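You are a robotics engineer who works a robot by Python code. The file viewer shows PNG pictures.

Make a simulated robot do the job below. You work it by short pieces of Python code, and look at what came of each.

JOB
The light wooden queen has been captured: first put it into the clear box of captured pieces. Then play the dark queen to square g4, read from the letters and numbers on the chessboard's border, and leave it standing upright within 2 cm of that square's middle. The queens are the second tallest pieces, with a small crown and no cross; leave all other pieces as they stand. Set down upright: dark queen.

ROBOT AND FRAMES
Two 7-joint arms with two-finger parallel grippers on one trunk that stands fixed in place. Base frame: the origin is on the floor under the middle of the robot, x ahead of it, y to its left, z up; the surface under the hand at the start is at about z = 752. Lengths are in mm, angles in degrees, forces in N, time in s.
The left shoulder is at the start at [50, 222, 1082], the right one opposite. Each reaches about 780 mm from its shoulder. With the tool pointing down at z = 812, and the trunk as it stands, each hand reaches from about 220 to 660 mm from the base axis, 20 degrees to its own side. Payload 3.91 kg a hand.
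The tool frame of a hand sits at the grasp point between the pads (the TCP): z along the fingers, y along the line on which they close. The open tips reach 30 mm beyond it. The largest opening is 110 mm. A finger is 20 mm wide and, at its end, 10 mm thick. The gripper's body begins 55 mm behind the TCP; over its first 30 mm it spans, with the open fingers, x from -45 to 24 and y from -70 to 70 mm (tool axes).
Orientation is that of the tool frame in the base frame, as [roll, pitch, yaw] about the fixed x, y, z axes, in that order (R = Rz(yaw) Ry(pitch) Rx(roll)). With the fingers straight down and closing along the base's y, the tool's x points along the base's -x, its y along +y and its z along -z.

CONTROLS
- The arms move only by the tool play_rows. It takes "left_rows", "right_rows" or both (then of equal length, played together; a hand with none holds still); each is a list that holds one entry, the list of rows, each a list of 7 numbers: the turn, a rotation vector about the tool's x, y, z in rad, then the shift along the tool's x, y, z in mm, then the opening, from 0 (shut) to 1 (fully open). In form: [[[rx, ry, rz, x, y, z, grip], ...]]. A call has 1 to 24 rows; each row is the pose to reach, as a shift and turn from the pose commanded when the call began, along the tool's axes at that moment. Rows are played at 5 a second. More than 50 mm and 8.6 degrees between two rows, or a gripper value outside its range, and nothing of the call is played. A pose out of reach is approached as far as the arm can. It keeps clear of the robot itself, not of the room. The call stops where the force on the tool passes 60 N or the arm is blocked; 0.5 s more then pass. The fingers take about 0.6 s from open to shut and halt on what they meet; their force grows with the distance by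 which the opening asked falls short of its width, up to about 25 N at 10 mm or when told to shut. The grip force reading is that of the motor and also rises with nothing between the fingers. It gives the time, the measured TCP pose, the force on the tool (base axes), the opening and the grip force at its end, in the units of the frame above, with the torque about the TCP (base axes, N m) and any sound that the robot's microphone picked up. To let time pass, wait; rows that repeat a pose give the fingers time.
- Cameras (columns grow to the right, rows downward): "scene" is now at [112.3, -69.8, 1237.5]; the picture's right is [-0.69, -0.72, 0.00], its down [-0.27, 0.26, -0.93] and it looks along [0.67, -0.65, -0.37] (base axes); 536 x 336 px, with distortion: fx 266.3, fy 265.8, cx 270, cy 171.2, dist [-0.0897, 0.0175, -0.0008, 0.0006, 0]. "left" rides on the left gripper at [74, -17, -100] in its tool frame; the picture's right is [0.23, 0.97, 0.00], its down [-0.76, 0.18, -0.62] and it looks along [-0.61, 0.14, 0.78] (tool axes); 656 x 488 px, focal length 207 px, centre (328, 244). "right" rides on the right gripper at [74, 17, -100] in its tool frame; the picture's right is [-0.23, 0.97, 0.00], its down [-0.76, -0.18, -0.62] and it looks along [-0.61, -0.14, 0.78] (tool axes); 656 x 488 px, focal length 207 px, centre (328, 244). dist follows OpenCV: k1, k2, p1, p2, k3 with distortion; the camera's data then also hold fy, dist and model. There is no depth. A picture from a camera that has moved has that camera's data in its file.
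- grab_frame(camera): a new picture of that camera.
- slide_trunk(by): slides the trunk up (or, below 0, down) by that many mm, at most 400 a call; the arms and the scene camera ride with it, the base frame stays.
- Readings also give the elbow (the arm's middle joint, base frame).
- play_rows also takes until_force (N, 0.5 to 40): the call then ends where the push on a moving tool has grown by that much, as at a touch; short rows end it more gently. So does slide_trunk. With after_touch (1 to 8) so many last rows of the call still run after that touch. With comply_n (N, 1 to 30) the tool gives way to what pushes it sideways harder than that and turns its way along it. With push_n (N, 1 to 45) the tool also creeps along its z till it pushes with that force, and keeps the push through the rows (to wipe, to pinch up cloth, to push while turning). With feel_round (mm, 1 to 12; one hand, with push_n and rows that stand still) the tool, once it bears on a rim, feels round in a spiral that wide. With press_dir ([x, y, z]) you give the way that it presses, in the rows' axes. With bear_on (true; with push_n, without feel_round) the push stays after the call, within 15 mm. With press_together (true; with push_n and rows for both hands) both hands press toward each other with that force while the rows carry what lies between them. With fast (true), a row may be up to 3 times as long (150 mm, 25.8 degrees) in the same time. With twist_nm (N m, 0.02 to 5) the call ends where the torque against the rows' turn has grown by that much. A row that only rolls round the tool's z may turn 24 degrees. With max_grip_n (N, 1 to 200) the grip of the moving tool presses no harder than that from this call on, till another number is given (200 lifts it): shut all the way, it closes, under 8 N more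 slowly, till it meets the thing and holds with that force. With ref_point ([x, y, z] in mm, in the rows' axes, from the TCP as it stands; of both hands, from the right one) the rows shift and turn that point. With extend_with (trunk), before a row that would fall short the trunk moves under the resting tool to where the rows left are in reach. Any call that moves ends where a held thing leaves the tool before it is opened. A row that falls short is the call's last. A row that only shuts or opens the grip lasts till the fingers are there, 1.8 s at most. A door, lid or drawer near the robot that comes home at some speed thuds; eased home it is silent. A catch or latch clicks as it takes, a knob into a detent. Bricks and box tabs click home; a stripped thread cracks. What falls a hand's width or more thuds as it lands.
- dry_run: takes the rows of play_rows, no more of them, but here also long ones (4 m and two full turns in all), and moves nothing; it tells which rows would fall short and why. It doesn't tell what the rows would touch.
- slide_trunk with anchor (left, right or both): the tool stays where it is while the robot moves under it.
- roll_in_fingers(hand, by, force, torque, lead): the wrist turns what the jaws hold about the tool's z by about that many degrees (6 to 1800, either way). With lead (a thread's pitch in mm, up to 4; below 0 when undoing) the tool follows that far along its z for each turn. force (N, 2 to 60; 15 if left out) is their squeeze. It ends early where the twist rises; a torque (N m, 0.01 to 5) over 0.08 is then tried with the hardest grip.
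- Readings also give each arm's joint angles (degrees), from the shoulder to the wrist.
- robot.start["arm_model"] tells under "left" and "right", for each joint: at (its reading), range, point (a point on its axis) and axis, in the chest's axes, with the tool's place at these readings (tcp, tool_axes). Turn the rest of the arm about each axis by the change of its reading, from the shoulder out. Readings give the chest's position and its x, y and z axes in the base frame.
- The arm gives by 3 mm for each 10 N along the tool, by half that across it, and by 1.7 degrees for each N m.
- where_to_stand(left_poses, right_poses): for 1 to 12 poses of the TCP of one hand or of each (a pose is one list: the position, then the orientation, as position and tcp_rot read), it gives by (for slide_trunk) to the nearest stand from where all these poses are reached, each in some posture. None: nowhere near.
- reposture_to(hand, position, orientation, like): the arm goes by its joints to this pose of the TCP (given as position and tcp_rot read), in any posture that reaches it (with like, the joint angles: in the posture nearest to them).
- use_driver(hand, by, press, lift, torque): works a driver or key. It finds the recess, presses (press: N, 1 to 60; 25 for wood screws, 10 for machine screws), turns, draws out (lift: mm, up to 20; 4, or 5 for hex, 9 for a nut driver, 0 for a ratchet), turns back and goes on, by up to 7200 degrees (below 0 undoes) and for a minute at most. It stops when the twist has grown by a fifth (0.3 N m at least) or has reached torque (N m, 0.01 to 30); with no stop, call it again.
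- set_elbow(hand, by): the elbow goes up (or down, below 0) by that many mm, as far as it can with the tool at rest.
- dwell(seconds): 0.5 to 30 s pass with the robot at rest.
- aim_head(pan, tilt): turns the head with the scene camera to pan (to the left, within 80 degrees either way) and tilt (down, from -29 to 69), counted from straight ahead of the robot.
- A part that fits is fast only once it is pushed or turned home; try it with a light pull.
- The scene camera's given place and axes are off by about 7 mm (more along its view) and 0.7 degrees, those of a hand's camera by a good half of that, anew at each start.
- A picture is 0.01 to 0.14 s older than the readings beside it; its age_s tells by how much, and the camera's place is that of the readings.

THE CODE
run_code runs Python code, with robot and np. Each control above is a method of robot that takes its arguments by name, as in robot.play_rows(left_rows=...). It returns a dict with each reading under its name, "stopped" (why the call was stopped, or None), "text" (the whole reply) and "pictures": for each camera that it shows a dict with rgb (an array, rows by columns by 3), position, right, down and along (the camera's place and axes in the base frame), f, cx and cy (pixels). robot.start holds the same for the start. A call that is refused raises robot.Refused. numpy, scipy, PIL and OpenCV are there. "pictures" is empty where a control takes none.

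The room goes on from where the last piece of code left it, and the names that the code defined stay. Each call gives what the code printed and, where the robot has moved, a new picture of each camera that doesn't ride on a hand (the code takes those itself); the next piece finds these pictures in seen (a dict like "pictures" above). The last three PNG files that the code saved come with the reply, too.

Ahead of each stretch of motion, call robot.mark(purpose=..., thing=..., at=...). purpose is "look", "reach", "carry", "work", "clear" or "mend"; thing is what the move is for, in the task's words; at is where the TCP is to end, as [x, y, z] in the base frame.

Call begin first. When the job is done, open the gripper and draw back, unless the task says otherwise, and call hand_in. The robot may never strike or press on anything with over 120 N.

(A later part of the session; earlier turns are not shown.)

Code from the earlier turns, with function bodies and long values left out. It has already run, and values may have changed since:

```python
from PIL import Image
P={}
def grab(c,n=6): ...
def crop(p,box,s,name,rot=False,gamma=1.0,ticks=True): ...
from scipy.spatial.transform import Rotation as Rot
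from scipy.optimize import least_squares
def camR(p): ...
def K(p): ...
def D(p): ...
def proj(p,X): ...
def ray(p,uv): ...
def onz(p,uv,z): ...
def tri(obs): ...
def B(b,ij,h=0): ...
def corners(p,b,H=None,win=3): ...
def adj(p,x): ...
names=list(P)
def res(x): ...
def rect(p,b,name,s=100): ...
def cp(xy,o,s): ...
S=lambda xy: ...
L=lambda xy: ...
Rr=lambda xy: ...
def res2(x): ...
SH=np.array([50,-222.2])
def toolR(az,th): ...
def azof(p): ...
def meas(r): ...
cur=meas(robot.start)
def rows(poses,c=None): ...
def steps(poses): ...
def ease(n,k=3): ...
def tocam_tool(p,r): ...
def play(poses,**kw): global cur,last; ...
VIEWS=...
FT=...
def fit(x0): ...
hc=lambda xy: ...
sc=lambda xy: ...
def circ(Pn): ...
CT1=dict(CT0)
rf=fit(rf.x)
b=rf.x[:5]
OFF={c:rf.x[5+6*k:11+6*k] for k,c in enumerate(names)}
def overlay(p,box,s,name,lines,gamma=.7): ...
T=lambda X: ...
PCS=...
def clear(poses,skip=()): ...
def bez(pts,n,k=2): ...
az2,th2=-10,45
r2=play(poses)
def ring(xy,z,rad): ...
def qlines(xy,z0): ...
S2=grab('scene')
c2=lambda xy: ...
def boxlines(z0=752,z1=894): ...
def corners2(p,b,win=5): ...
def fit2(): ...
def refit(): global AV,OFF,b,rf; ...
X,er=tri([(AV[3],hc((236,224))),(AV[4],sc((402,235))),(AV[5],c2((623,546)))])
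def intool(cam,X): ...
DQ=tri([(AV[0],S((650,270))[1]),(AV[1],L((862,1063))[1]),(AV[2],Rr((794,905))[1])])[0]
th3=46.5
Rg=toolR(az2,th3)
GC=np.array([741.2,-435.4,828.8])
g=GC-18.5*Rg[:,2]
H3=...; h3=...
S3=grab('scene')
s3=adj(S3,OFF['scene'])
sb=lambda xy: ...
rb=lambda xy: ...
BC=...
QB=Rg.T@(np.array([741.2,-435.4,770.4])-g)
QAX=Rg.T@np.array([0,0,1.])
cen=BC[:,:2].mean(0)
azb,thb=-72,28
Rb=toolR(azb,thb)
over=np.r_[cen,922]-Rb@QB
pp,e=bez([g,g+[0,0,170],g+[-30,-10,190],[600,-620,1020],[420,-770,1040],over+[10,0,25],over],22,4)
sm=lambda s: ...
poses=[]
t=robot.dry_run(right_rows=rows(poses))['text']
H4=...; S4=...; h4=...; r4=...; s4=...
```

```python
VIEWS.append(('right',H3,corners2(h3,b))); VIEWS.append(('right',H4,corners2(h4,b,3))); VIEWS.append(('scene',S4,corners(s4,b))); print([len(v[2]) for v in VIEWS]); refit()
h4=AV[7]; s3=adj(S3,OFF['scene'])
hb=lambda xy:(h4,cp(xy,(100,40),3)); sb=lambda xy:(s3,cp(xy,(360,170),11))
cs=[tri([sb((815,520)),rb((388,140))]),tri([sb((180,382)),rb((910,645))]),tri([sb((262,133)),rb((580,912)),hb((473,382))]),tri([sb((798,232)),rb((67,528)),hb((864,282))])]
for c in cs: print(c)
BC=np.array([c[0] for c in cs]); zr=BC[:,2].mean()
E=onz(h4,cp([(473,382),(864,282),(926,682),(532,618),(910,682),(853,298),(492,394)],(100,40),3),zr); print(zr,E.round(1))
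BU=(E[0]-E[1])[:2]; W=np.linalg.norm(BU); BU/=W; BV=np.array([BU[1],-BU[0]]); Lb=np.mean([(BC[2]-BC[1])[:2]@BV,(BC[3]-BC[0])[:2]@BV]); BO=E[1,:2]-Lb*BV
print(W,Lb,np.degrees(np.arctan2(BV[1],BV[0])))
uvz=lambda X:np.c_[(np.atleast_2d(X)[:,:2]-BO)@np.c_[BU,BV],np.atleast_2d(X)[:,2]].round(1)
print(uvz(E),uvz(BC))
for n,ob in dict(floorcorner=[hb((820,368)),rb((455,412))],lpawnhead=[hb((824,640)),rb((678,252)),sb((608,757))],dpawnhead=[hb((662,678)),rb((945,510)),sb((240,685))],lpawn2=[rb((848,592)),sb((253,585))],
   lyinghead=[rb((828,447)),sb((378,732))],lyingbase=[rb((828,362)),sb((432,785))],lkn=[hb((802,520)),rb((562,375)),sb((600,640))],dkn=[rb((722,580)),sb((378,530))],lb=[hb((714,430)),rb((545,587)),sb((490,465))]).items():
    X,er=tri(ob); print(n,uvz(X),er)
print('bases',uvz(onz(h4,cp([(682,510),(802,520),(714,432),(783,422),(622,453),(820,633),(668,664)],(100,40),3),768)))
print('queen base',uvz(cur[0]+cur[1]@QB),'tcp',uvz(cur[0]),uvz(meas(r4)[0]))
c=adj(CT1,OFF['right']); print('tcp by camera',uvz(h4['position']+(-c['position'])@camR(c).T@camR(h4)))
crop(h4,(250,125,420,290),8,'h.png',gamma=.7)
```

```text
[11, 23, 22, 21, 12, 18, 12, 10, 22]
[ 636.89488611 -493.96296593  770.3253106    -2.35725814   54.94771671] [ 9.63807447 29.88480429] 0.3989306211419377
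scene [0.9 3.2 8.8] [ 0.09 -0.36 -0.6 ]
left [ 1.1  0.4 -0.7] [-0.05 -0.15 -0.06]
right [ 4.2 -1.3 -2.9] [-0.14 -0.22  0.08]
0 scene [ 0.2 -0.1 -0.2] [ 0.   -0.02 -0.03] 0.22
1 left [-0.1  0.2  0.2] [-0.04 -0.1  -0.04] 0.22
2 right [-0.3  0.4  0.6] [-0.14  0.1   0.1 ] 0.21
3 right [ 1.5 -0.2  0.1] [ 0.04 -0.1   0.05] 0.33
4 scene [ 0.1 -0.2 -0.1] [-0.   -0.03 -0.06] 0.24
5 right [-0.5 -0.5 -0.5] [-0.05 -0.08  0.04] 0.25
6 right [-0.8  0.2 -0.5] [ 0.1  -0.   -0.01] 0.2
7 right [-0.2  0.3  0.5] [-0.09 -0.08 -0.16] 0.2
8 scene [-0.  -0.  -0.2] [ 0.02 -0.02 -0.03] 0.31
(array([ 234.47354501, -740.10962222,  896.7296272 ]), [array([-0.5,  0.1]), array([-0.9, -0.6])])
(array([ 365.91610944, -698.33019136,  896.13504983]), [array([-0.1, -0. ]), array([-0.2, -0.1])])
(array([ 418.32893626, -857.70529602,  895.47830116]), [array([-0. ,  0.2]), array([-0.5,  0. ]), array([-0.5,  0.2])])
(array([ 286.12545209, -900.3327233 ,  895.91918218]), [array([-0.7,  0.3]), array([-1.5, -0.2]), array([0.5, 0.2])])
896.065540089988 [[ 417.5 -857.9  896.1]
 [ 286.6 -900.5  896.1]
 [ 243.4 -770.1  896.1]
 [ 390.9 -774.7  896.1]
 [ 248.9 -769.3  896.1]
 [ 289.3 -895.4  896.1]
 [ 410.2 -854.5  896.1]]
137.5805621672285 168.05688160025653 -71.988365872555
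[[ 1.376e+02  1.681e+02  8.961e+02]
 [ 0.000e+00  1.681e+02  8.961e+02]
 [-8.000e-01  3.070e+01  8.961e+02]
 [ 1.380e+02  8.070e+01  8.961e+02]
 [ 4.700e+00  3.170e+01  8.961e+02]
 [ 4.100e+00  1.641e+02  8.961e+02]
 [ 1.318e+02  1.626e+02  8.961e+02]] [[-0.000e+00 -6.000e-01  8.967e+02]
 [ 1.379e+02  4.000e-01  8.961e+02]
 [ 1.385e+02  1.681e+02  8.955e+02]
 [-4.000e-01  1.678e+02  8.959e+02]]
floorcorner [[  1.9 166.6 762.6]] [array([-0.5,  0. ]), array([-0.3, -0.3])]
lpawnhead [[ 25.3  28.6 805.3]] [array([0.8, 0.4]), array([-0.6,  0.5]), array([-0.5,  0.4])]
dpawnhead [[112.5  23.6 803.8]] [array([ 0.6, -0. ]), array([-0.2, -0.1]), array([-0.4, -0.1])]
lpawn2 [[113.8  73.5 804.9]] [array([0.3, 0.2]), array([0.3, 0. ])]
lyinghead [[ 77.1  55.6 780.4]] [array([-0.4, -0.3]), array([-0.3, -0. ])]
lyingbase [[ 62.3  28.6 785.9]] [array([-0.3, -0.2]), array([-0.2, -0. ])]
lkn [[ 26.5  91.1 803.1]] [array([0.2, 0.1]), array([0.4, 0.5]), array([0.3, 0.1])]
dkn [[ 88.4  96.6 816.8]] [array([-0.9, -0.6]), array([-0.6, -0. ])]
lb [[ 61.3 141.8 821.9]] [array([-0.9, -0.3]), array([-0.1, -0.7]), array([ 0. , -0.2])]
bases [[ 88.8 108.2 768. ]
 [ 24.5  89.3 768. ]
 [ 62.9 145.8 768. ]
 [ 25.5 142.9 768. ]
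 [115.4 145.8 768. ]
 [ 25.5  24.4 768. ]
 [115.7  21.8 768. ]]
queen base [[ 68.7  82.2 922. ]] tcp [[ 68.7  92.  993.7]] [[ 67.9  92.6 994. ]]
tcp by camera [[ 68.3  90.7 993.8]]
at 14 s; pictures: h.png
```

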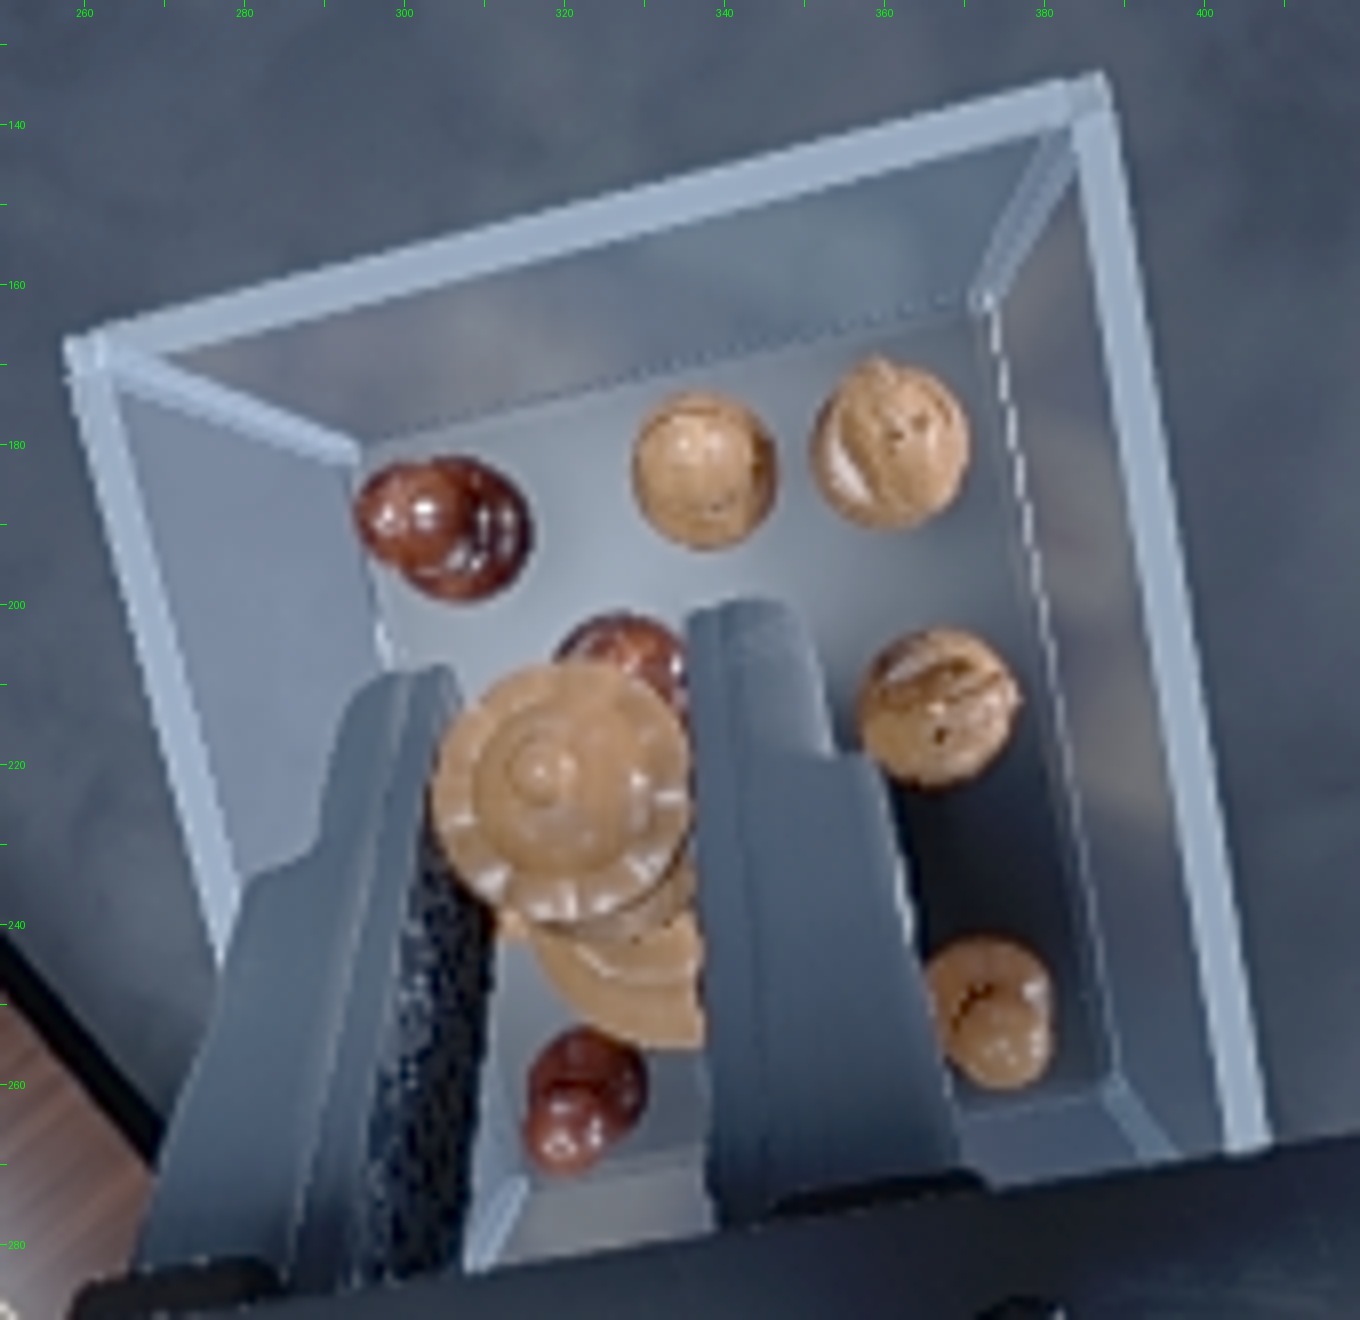

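```python
def boxpose(u,v,yaw,roll,th,zf=763):
    R=Rot.from_rotvec(np.radians(roll)*np.r_[BV,0]).as_matrix()@toolR(-72+yaw,th); ax=R@QAX
    base=np.r_[BO+u*BU+v*BV,zf+17.5*np.hypot(*ax[:2])]; return base-R@QB,R
rim=np.array([np.r_[BO+u*BU+v*BV,z] for z in np.arange(896,850,-3) for u,v in [(5,v) for v in range(5,164,2)]+[(133,v) for v in range(5,164,2)]+[(u,5) for u in range(5,134,2)]+[(u,163) for u in range(5,134,2)]])
def dist(pts,p,R,w):
    t=(pts-p)@R; o=[]
    for lo,hi in[((-24,-53,-100),(24,53,-55)),((-45,-18,-110),(0,18,-55)),((-10,w,-55),(10,w+10,30)),((-10,-w-10,-55),(10,-w,30)),((-42,-42,-230),(42,42,-100)),((50,-10,-130),(100,45,-85))]:
        o.append(np.linalg.norm(np.maximum(0,np.maximum(np.array(lo)-t,t-np.array(hi))),axis=1).min())
    return np.round(o,1)
for a in[(60,79,0,0,27),(60,79,-7,0,26),(59.5,79,-7,-2.5,26),(59.5,79,-7,2.5,26),(59.5,79,-8,-3,26)]:
    p,R=boxpose(*a); print(a,dist(rim,p,R,15),'tip',uvz(p+30*R[:,2]),'tilt',np.degrees(np.arccos((R@QAX)[2])).round(1))
pf,Rf=boxpose(59.5,79,-7,-2.5,26)
from scipy.spatial.transform import Slerp
def slerp(R0,R1,s): return Slerp([0,1],Rot.from_matrix([R0,R1]))(np.clip(s,0,1)).as_matrix()
mid=pf+[0,0,64]
pp,e=bez([cur[0],mid+[0,0,45],mid],6); poses=[(p,slerp(cur[1],Rf,s),0) for p,s in zip(pp,e)]
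t=robot.dry_run(right_rows=rows(poses+[(pf-[0,0,6],Rf,0)]))['text']; print(t)
if t.startswith('every') and dist(rim,pf,Rf,15).min()>5:
    robot.mark(purpose='carry',thing='light wooden queen',at=pf.tolist())
    r5=play(poses)
    H5=grab('right'); h5=adj(H5,OFF['right'])
    overlay(h5,(190,60,480,330),4,'h.png',boxlines(763,896)+[(ring((pf+Rf@QB)[:2],765,17.5),'lime')])
    S5=grab('scene'); s5=adj(S5,OFF['scene']); crop(s5,(330,130,480,290),6,'s.png',gamma=.7)
```

```text
(60, 79, 0, 0, 27) [ 2.   5.6 30.  48.  14.6 44. ] tip [[ 60.  103.7 813.6]] tilt 19.5
(60, 79, -7, 0, 26) [ 2.3  6.8 27.9 45.7 15.9 43.5] tip [[ 56.9 104.3 813.5]] tilt 20.5
(59.5, 79, -7, -2.5, 26) [ 7.7  6.8 30.8 41.1 16.3 47. ] tip [[ 58.3 104.3 813.5]] tilt 20.3
(59.5, 79, -7, 2.5, 26) [ 0.   6.6 23.9 51.3 14.5 40.7] tip [[ 54.5 104.3 813.4]] tilt 20.9
(59.5, 79, -8, -3, 26) [ 8.2  6.7 31.1 39.8 16.1 47.8] tip [[ 58.3 104.2 813.6]] tilt 20.3
every row is in reach
stopped None | t 15.5 pos [ 322.1 -808.1  903.6] err [ 1.1  0.4 -0.8] [ 0.1   0.02 -0.07] F [-0.1, -1.1, -0.3] w 20.2 14.4 q [96.0, 44.1, 100.7, 38.3, 74.3, 57.9, -2.3] elb [250.9, -442.8, 1098.4]
at 16 s; pictures: scene, h.png, s.png
```

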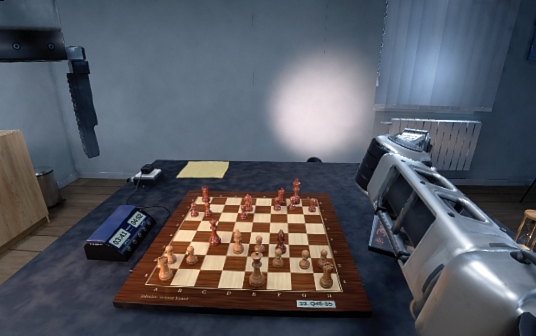

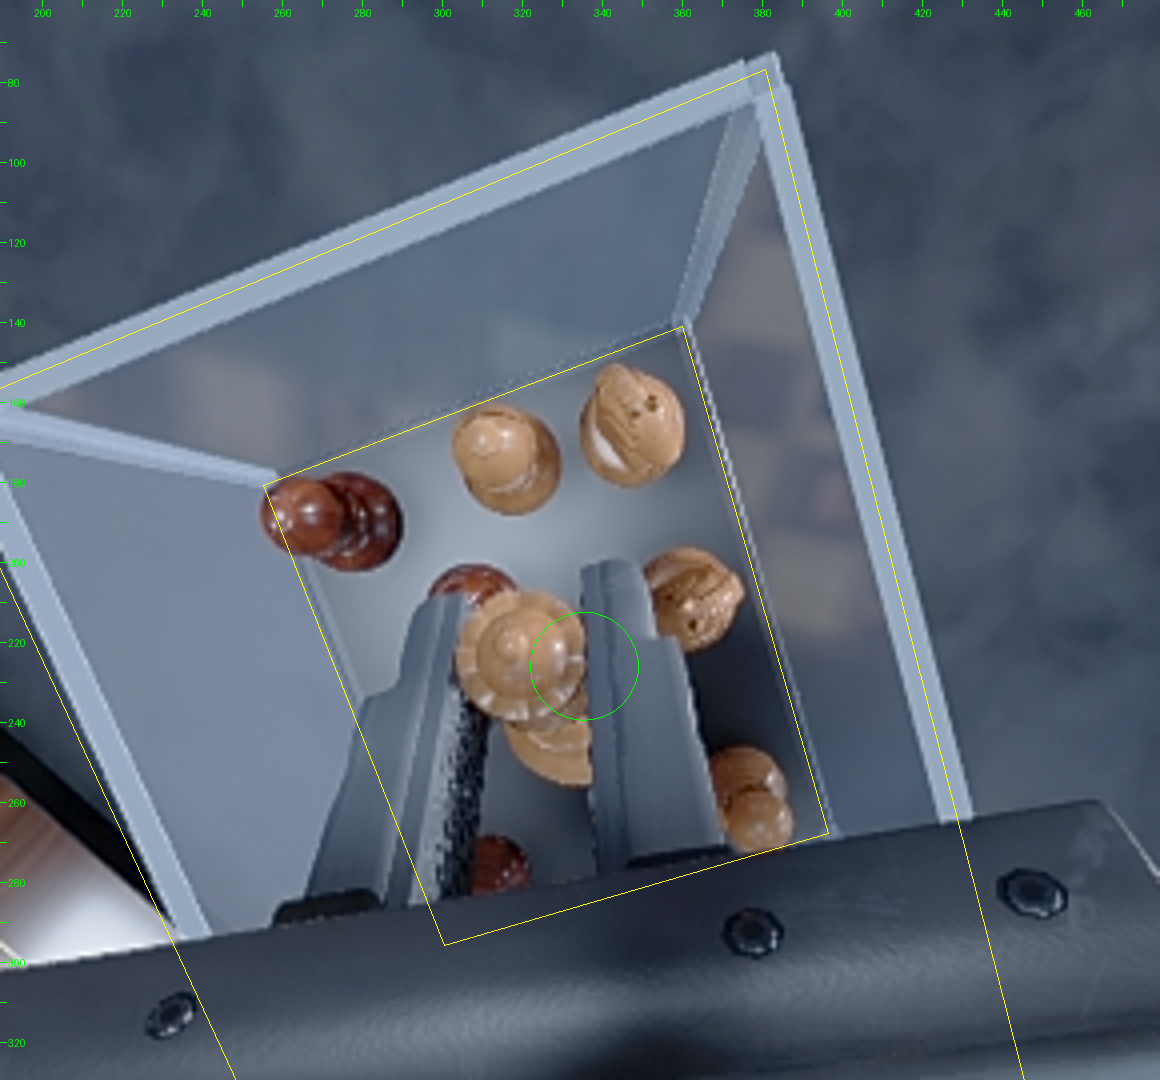

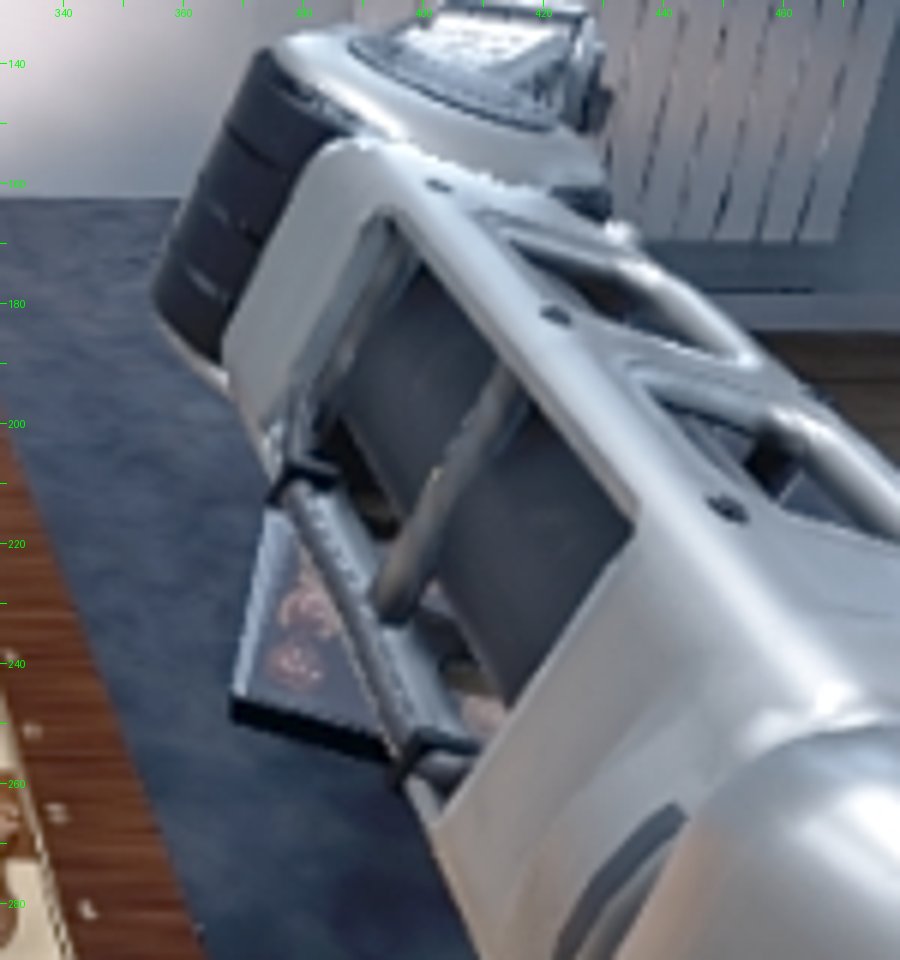

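```python
pf,Rf=boxpose(58.7,80,-7,-2.5,26)
end=pf-[0,0,4]; z0=cur[0]
fr=np.cumsum([5]*11+[4,3,2,2,2]); fr=fr/fr[-1]
poses=[(z0+(end-z0)*s,Rf,0) for s in fr]
robot.mark(purpose='carry',thing='light wooden queen',at=pf.tolist())
r6=play(poses,until_force=3); print(pf,r6['right_ft_torque']); print(r6['text'][-400:])
H6=grab('right'); h6=adj(H6,OFF['right']); crop(h6,(170,40,520,330),4,'h.png',gamma=.7)
S6=grab('scene'); crop(S6,(330,150,480,290),6,'s.png',gamma=.7)
```

```text
stopped stopped in row 14 (right hand): the force on the tool changed by as much as was asked; the commanded pose now lies on the row's line, as far along as the tool got | t 18.8 pos [ 320.4 -809.4  845.8] err [-0.1  0.3  9.4] [ 0.11 -0.08  0.1 ] F [0.2, -0.4, 0.2] w 20.2 14.4 q [86.6, 46.2, 107.5, 34.3, 76.6, 53.4, -0.4] elb [239.4, -450.7, 1063.0]
[ 320.52761844 -809.7234427   840.41005609] [0.04, 0.03, 0.01]
ts allow a turn about the tool's z of: [170.0, -170.0]
trunk travel left (down, up): [-323.0, 159.0]
chest position: [-1.4, 0.9, 1082.7]
chest axes: [[1.0, 0.0, 0.0], [0.0, 1.0, 0.0001], [0.0, -0.0001, 1.0]]
head pan, tilt: [-44.0, 21.8]
stopped in row 14 (right hand): the force on the tool changed by as much as was asked; the commanded pose now lies on the row's line, as far along as the tool got
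at 19 s; pictures: scene, h.png, s.png
```

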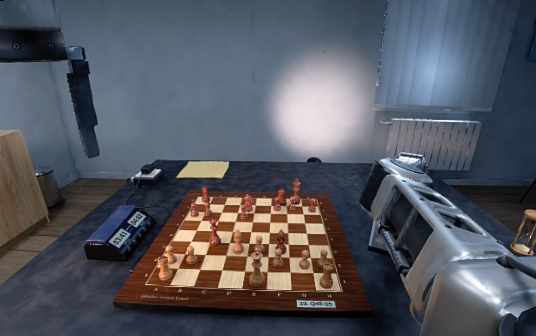

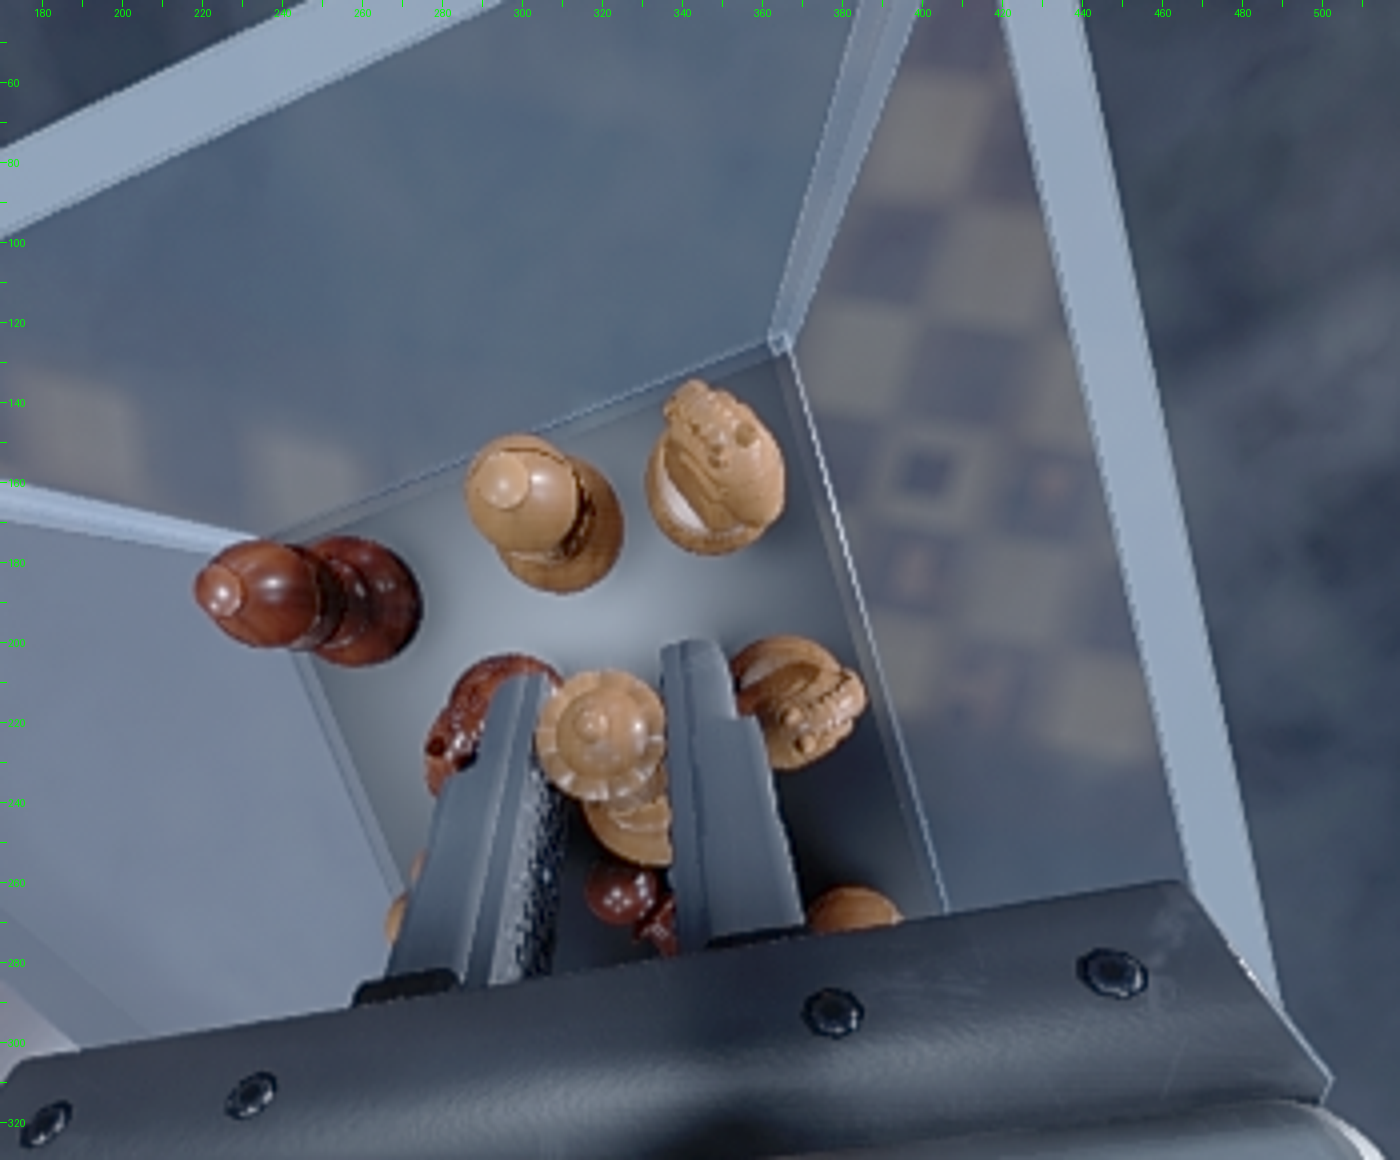

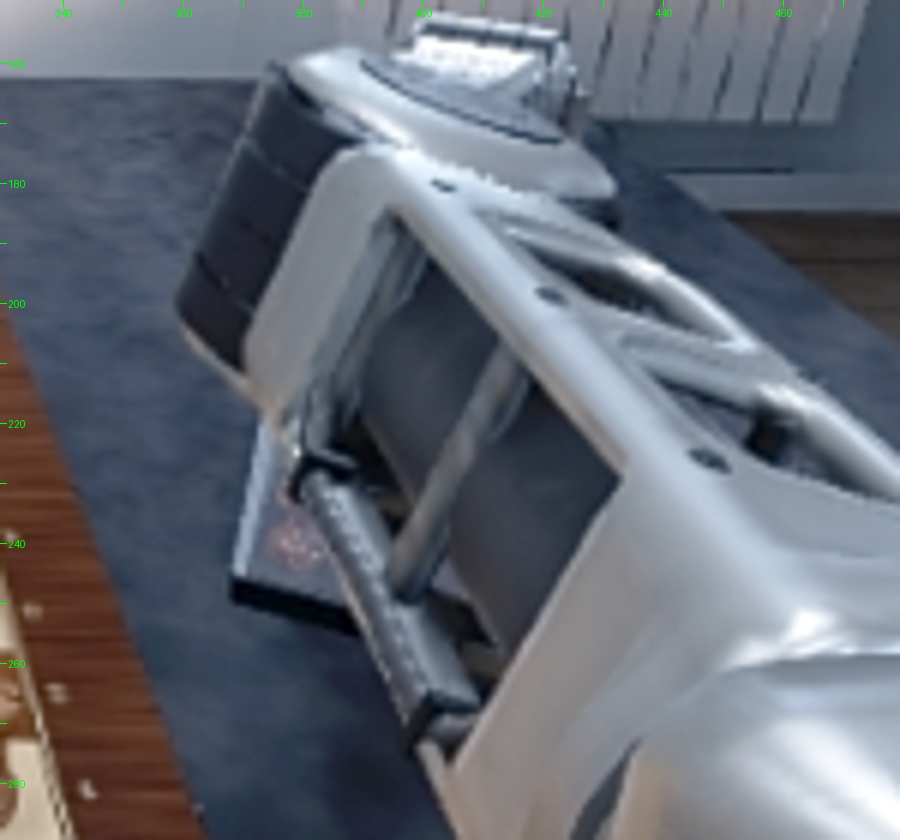

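```python
k4=lambda xy:(h4,cp(xy,(250,125),8)); k5=lambda xy:(h5,cp(xy,(190,60),4)); k6=lambda xy:(h6,cp(xy,(170,40),4))
for n,ob in dict(fc=[k4((987,298)),k5((685,325)),k6((780,343)),rb((455,412))],dbtop=[k4((385,518)),k5((287,517)),k6((220,592)),rb((672,732)),sb((308,380))],lbtop=[k5((490,436)),k6((503,480)),sb((497,428))],ly=[k6((620,892)),rb((828,447)),sb((378,732))]).items():
    X,er=tri(ob); print(n,uvz(X),er)
print('bishop on board',tri([(AV[0],S((795,332))[1]),(AV[1],L((772,908))[1]),(AV[2],Rr((724,805))[1])])[0][2]-b[2])
print(uvz(onz(h6,cp([(1003,5),(1185,880),(1080,5),(1280,1000),(0,238),(500,2)],(170,40),4),896)))
print(H6['position']-meas(r6)[1]@[74,17,-100])
a=np.hstack([H['rgb'][190:290,275:375] for H in(H5,H6)]); Image.fromarray((255*(a/255.)**.65).astype(np.uint8)).resize((1600,800),Image.BICUBIC).save('h.png')
```

```text
fc [[  0.8 166.2 762.8]] [array([0.2, 0.5]), array([-1.4,  0.4]), array([-0.8, -1.1]), array([-0.8, -0.9])]
dbtop [[112.7 143.1 833.8]] [array([ 1.4, -0.1]), array([-2.7,  0.6]), array([-2.2, -0.9]), array([-0.2, -0.6]), array([0. , 0.2])]
lbtop [[ 60.3 143.6 831.8]] [array([-1.5,  1.2]), array([ 0.1, -1.3]), array([0.4, 0.2])]
ly [[ 76.3  57.3 778.7]] [array([-1.2,  0.4]), array([-0.7, -0.4]), array([-0.1,  0.3])]
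bishop on board 67.23467300651157
[[  3.5 146.5 896. ]
 [  4.1  75.  896. ]
 [ -1.7 144.5 896. ]
 [ -1.7  60.8 896. ]
 [ 84.9 160.3 896. ]
 [ 39.  160.5 896. ]]
[ 318.7682431  -807.3272291   846.10315696]
at 19 s; pictures: h.png
```

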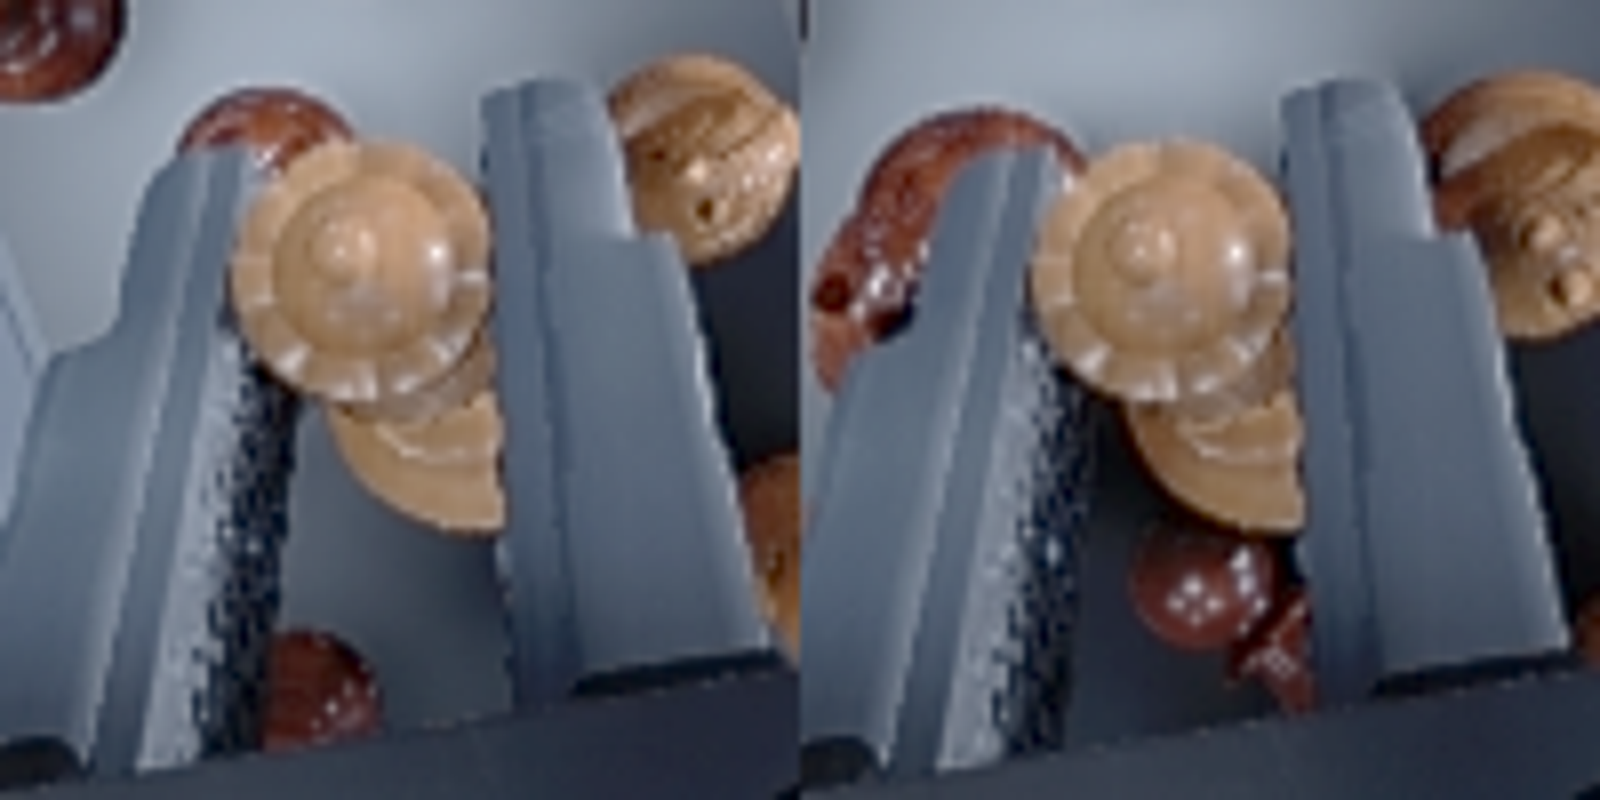

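```python
cur=(np.r_[pf[:2],cur[0][2]],Rf)
robot.mark(purpose='clear',thing='light wooden queen',at=(cur[0]+[0,0,110]).tolist())
r7=play([(cur[0],Rf,.28)]); print(r7['text'][-200:])
Ha=grab('right',1); H7=grab('right'); H7=grab('right')
a=np.hstack([H['rgb'][130:300,230:410] for H in(Ha,H7)]); Image.fromarray((255*(a/255.)**.65).astype(np.uint8)).resize((1620,765),Image.BICUBIC).save('h.png')
```

```text
stopped None | t 19.4 pos [ 321.2 -809.9  846.4] err [ 0.7 -0.2  0.6] [ 0.11 -0.08  0.1 ] F [-0.5, 1.0, -0.5] w 30.2 0.2 q [86.6, 46.0, 107.5, 34.5, 76.6, 53.3, -0.4] elb [244.8, -449.5, 1065.2]
's z of: [170.0, -170.0]
trunk travel left (down, up): [-323.0, 159.0]
chest position: [-1.4, 1.0, 1082.7]
chest axes: [[1.0, 0.0, 0.0], [0.0, 1.0, 0.0], [0.0, 0.0, 1.0]]
head pan, tilt: [-44.0, 21.8]
at 19 s; pictures: scene, h.png
```

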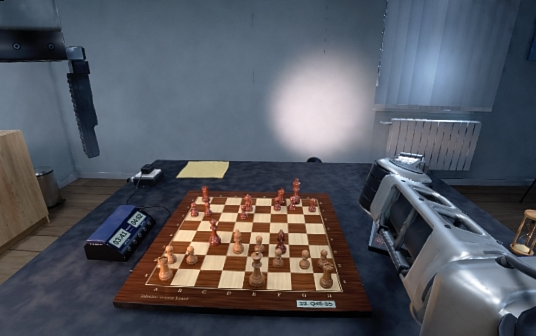

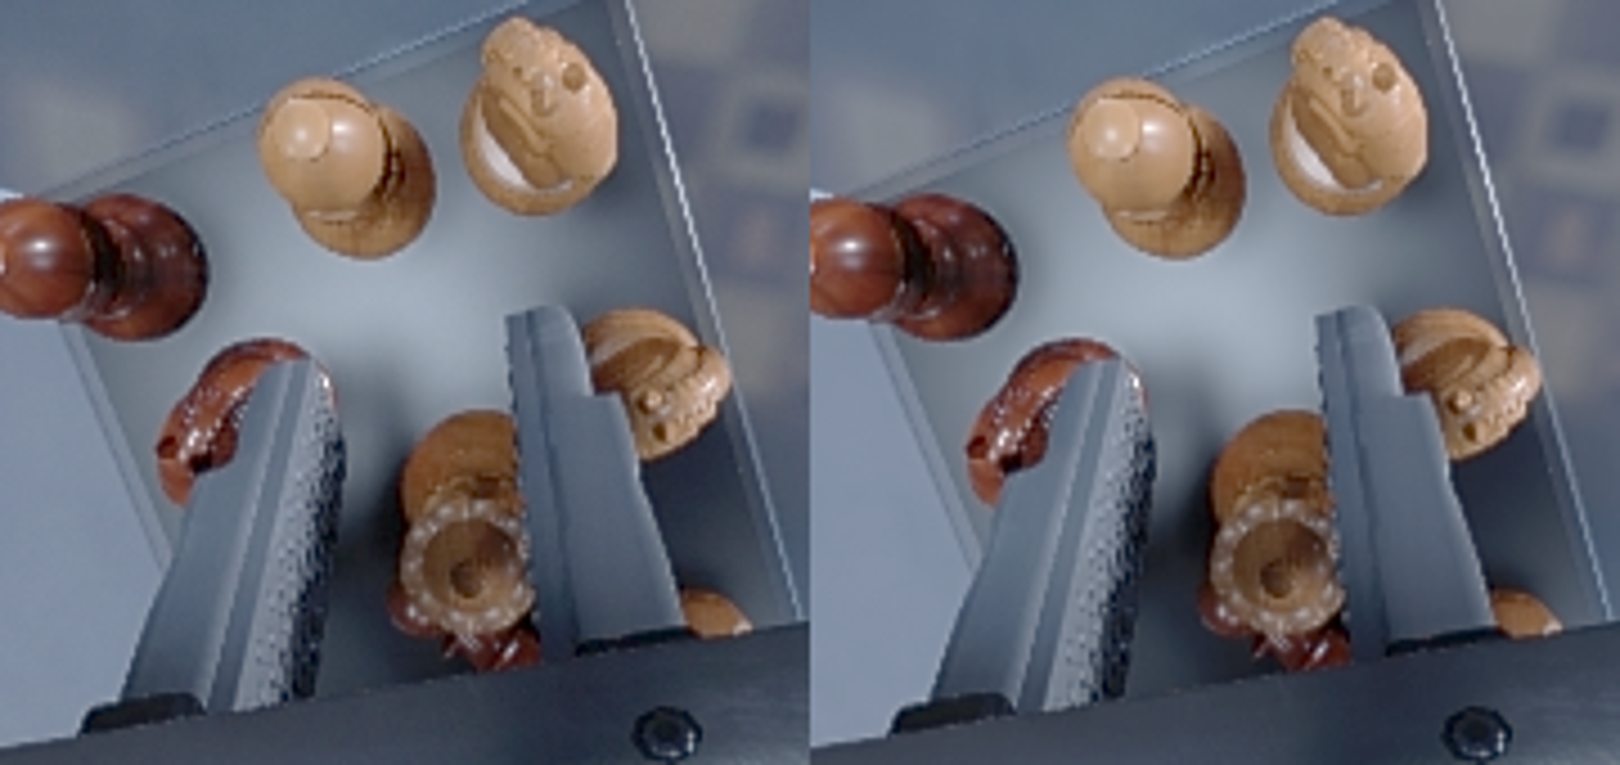

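```python
S7=grab('scene'); L7=grab('left')
print('DQ region change',np.abs(S7['rgb'][215:248,205:222].astype(float)-P['scene']['rgb'][215:248,205:222]).mean())
DQ=tri([(AV[0],S((650,270))[1]),(AV[1],L((862,1063))[1]),(AV[2],Rr((794,905))[1])])[0]; print(DQ, B(b,(2.22,2.96)))
del PCS['LQ']
azd=azof(DQ); thd=25; Rd=toolR(azd,thd); gd=np.r_[DQ[:2],829]-17*Rd[:,2]; pred=gd-42*Rd[:,2]+[0,0,10]
p0=cur[0]
up=[(p0+[0,0,z],Rf,.28) for z in(6,18,36,60,86)]
pp,e=bez([p0+[0,0,86],p0+[0,0,170],p0+[40,40,150],[560,-560,975],pred+[-25,-10,65],pred],18,1)
# speed up gently from the lift, ease into the end
pts=[p0+[0,0,86],p0+[0,0,170],p0+[40,40,150],[560,-560,975],pred+[-25,-10,65],pred]
c,_=bez(pts,400,1); v=np.r_[28,32,36,[40]*10,34,26,17,8]; s_=np.cumsum(v)/v.sum(); pp=c[np.round(s_*400).astype(int)-1]
poses=list(up)
for p in pp:
    u=np.clip((azof(p)-azof(p0))/(azof(pred)-azof(p0)),0,1); poses.append((p,slerp(Rf,Rd,u),.28+.17*sm((u-.2)/.6)))
print(steps(poses)); print([dist(rim,p,R,55*g_).min() for p,R,g_ in poses[:12]]); print(clear(poses)); print([p.round(0).tolist() for p,_,_ in poses])
t=robot.dry_run(right_rows=rows(poses))['text']; print(t)
```

```text
DQ region change 8.084373143196673
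[ 660.30562197 -384.90769609  847.28089637] [[ 665.76330062 -384.42560325  770.3253106 ]]
[(6, np.float64(0.0)), (12, np.float64(0.0)), (18, np.float64(0.0)), (24, np.float64(0.0)), (26, np.float64(0.0)), (28, np.float64(0.5)), (32, np.float64(2.5)), (37, np.float64(3.9)), (41, np.float64(4.6)), (40, np.float64(4.6)), (41, np.float64(4.9)), (40, np.float64(4.8)), (41, np.float64(5.1)), (40, np.float64(5.0)), (41, np.float64(5.2)), (40, np.float64(4.9)), (41, np.float64(5.1)), (40, np.float64(4.7)), (35, np.float64(4.0)), (26, np.float64(2.6)), (16, np.float64(1.2)), (9, np.float64(0.4))]
[np.float64(9.2), np.float64(13.3), np.float64(25.6), np.float64(26.4), np.float64(28.8), np.float64(46.2), np.float64(57.1), np.float64(59.2), np.float64(61.8), np.float64(66.2), np.float64(83.8), np.float64(109.5)]
{'DQ': 29, 'Bd3': 37, 'Pe3': 87, 'Pd6': 137, 'Pb6': 172, 'Pa6': 191, 'Bf3': 89, 'K': 102, 'Pb2': 55, 'Pf2': 133, 'Pg2': 151, 'Ph2': 159, 'Nd7': 175}
[[321.0, -810.0, 852.0], [321.0, -810.0, 864.0], [321.0, -810.0, 882.0], [321.0, -810.0, 906.0], [321.0, -810.0, 932.0], [324.0, -807.0, 959.0], [340.0, -789.0, 980.0], [364.0, -762.0, 987.0], [391.0, -731.0, 988.0], [416.0, -700.0, 987.0], [442.0, -668.0, 984.0], [466.0, -636.0, 981.0], [490.0, -603.0, 976.0], [513.0, -571.0, 971.0], [536.0, -537.0, 965.0], [557.0, -504.0, 959.0], [578.0, -469.0, 950.0], [598.0, -436.0, 940.0], [614.0, -408.0, 927.0], [626.0, -389.0, 913.0], [633.0, -381.0, 900.0], [636.0, -378.0, 892.0]]
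every row is in reach
at 19 s; pictures: scene
```

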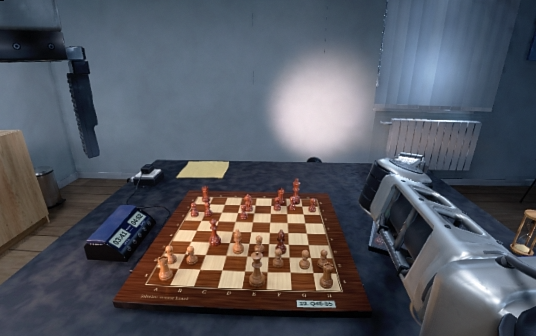

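```python
top=p0+[0,0,108]
robot.mark(purpose='clear',thing='light wooden queen',at=top.tolist())
r8=play([(p0+[0,0,z],Rf,.28) for z in(8,24,48,74,96,108)])
H8=grab('right',3)
gd=np.r_[662,-385,829]-17*Rd[:,2]; pred=gd-42*Rd[:,2]+[0,0,10]
pp,e=bez([top,top+[25,30,35],[560,-560,975],pred+[-25,-10,65],pred],16,3)
poses=[(p,slerp(Rf,Rd,s),.28+.17*sm((s-.2)/.6)) for p,s in zip(pp,e)]
dm=min(dist(rim,p,R,55*g_).min() for p,R,g_ in poses); t=robot.dry_run(right_rows=rows(poses))['text']; print(dm,t,min(clear(poses).values()))
if t.startswith('every') and dm>20:
    robot.mark(purpose='reach',thing='dark queen',at=gd.tolist())
    r9=play(poses)
    H9=grab('right'); h9=adj(H9,OFF['right']); overlay(h9,(200,100,460,300),5,'h.png',qlines([662,-385],766),gamma=.7)
    S9=grab('scene'); crop(S9,(100,150,460,330),4,'s.png',gamma=.7)
crop(H8,(200,80,460,300),4,'h8.png',gamma=.7)
```

```text
stopped None | t 20.9 pos [ 318.7 -809.5  953.9] err [-1.8  0.2  0.1] [ 0.11 -0.08  0.1 ] F [0.4, -0.8, -0.1] w 30.2 0.1 q [102.6, 44.0, 94.7, 37.4, 72.3, 62.8, -2.0] elb [245.2, -444.4, 1126.6]
41.4 every row is in reach 28
stopped None | t 24.5 pos [ 638.5 -376.5  893.7] err [0.6 2.1 1.2] [ 0.05  0.1  -0.12] F [0.8, 0.0, 0.4] w 49.5 0.0 q [100.6, -11.7, 115.3, 59.6, 83.0, 54.4, -34.2] elb [343.1, -180.4, 1126.0]
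at 25 s; pictures: scene, h.png, s.png, h8.png
```

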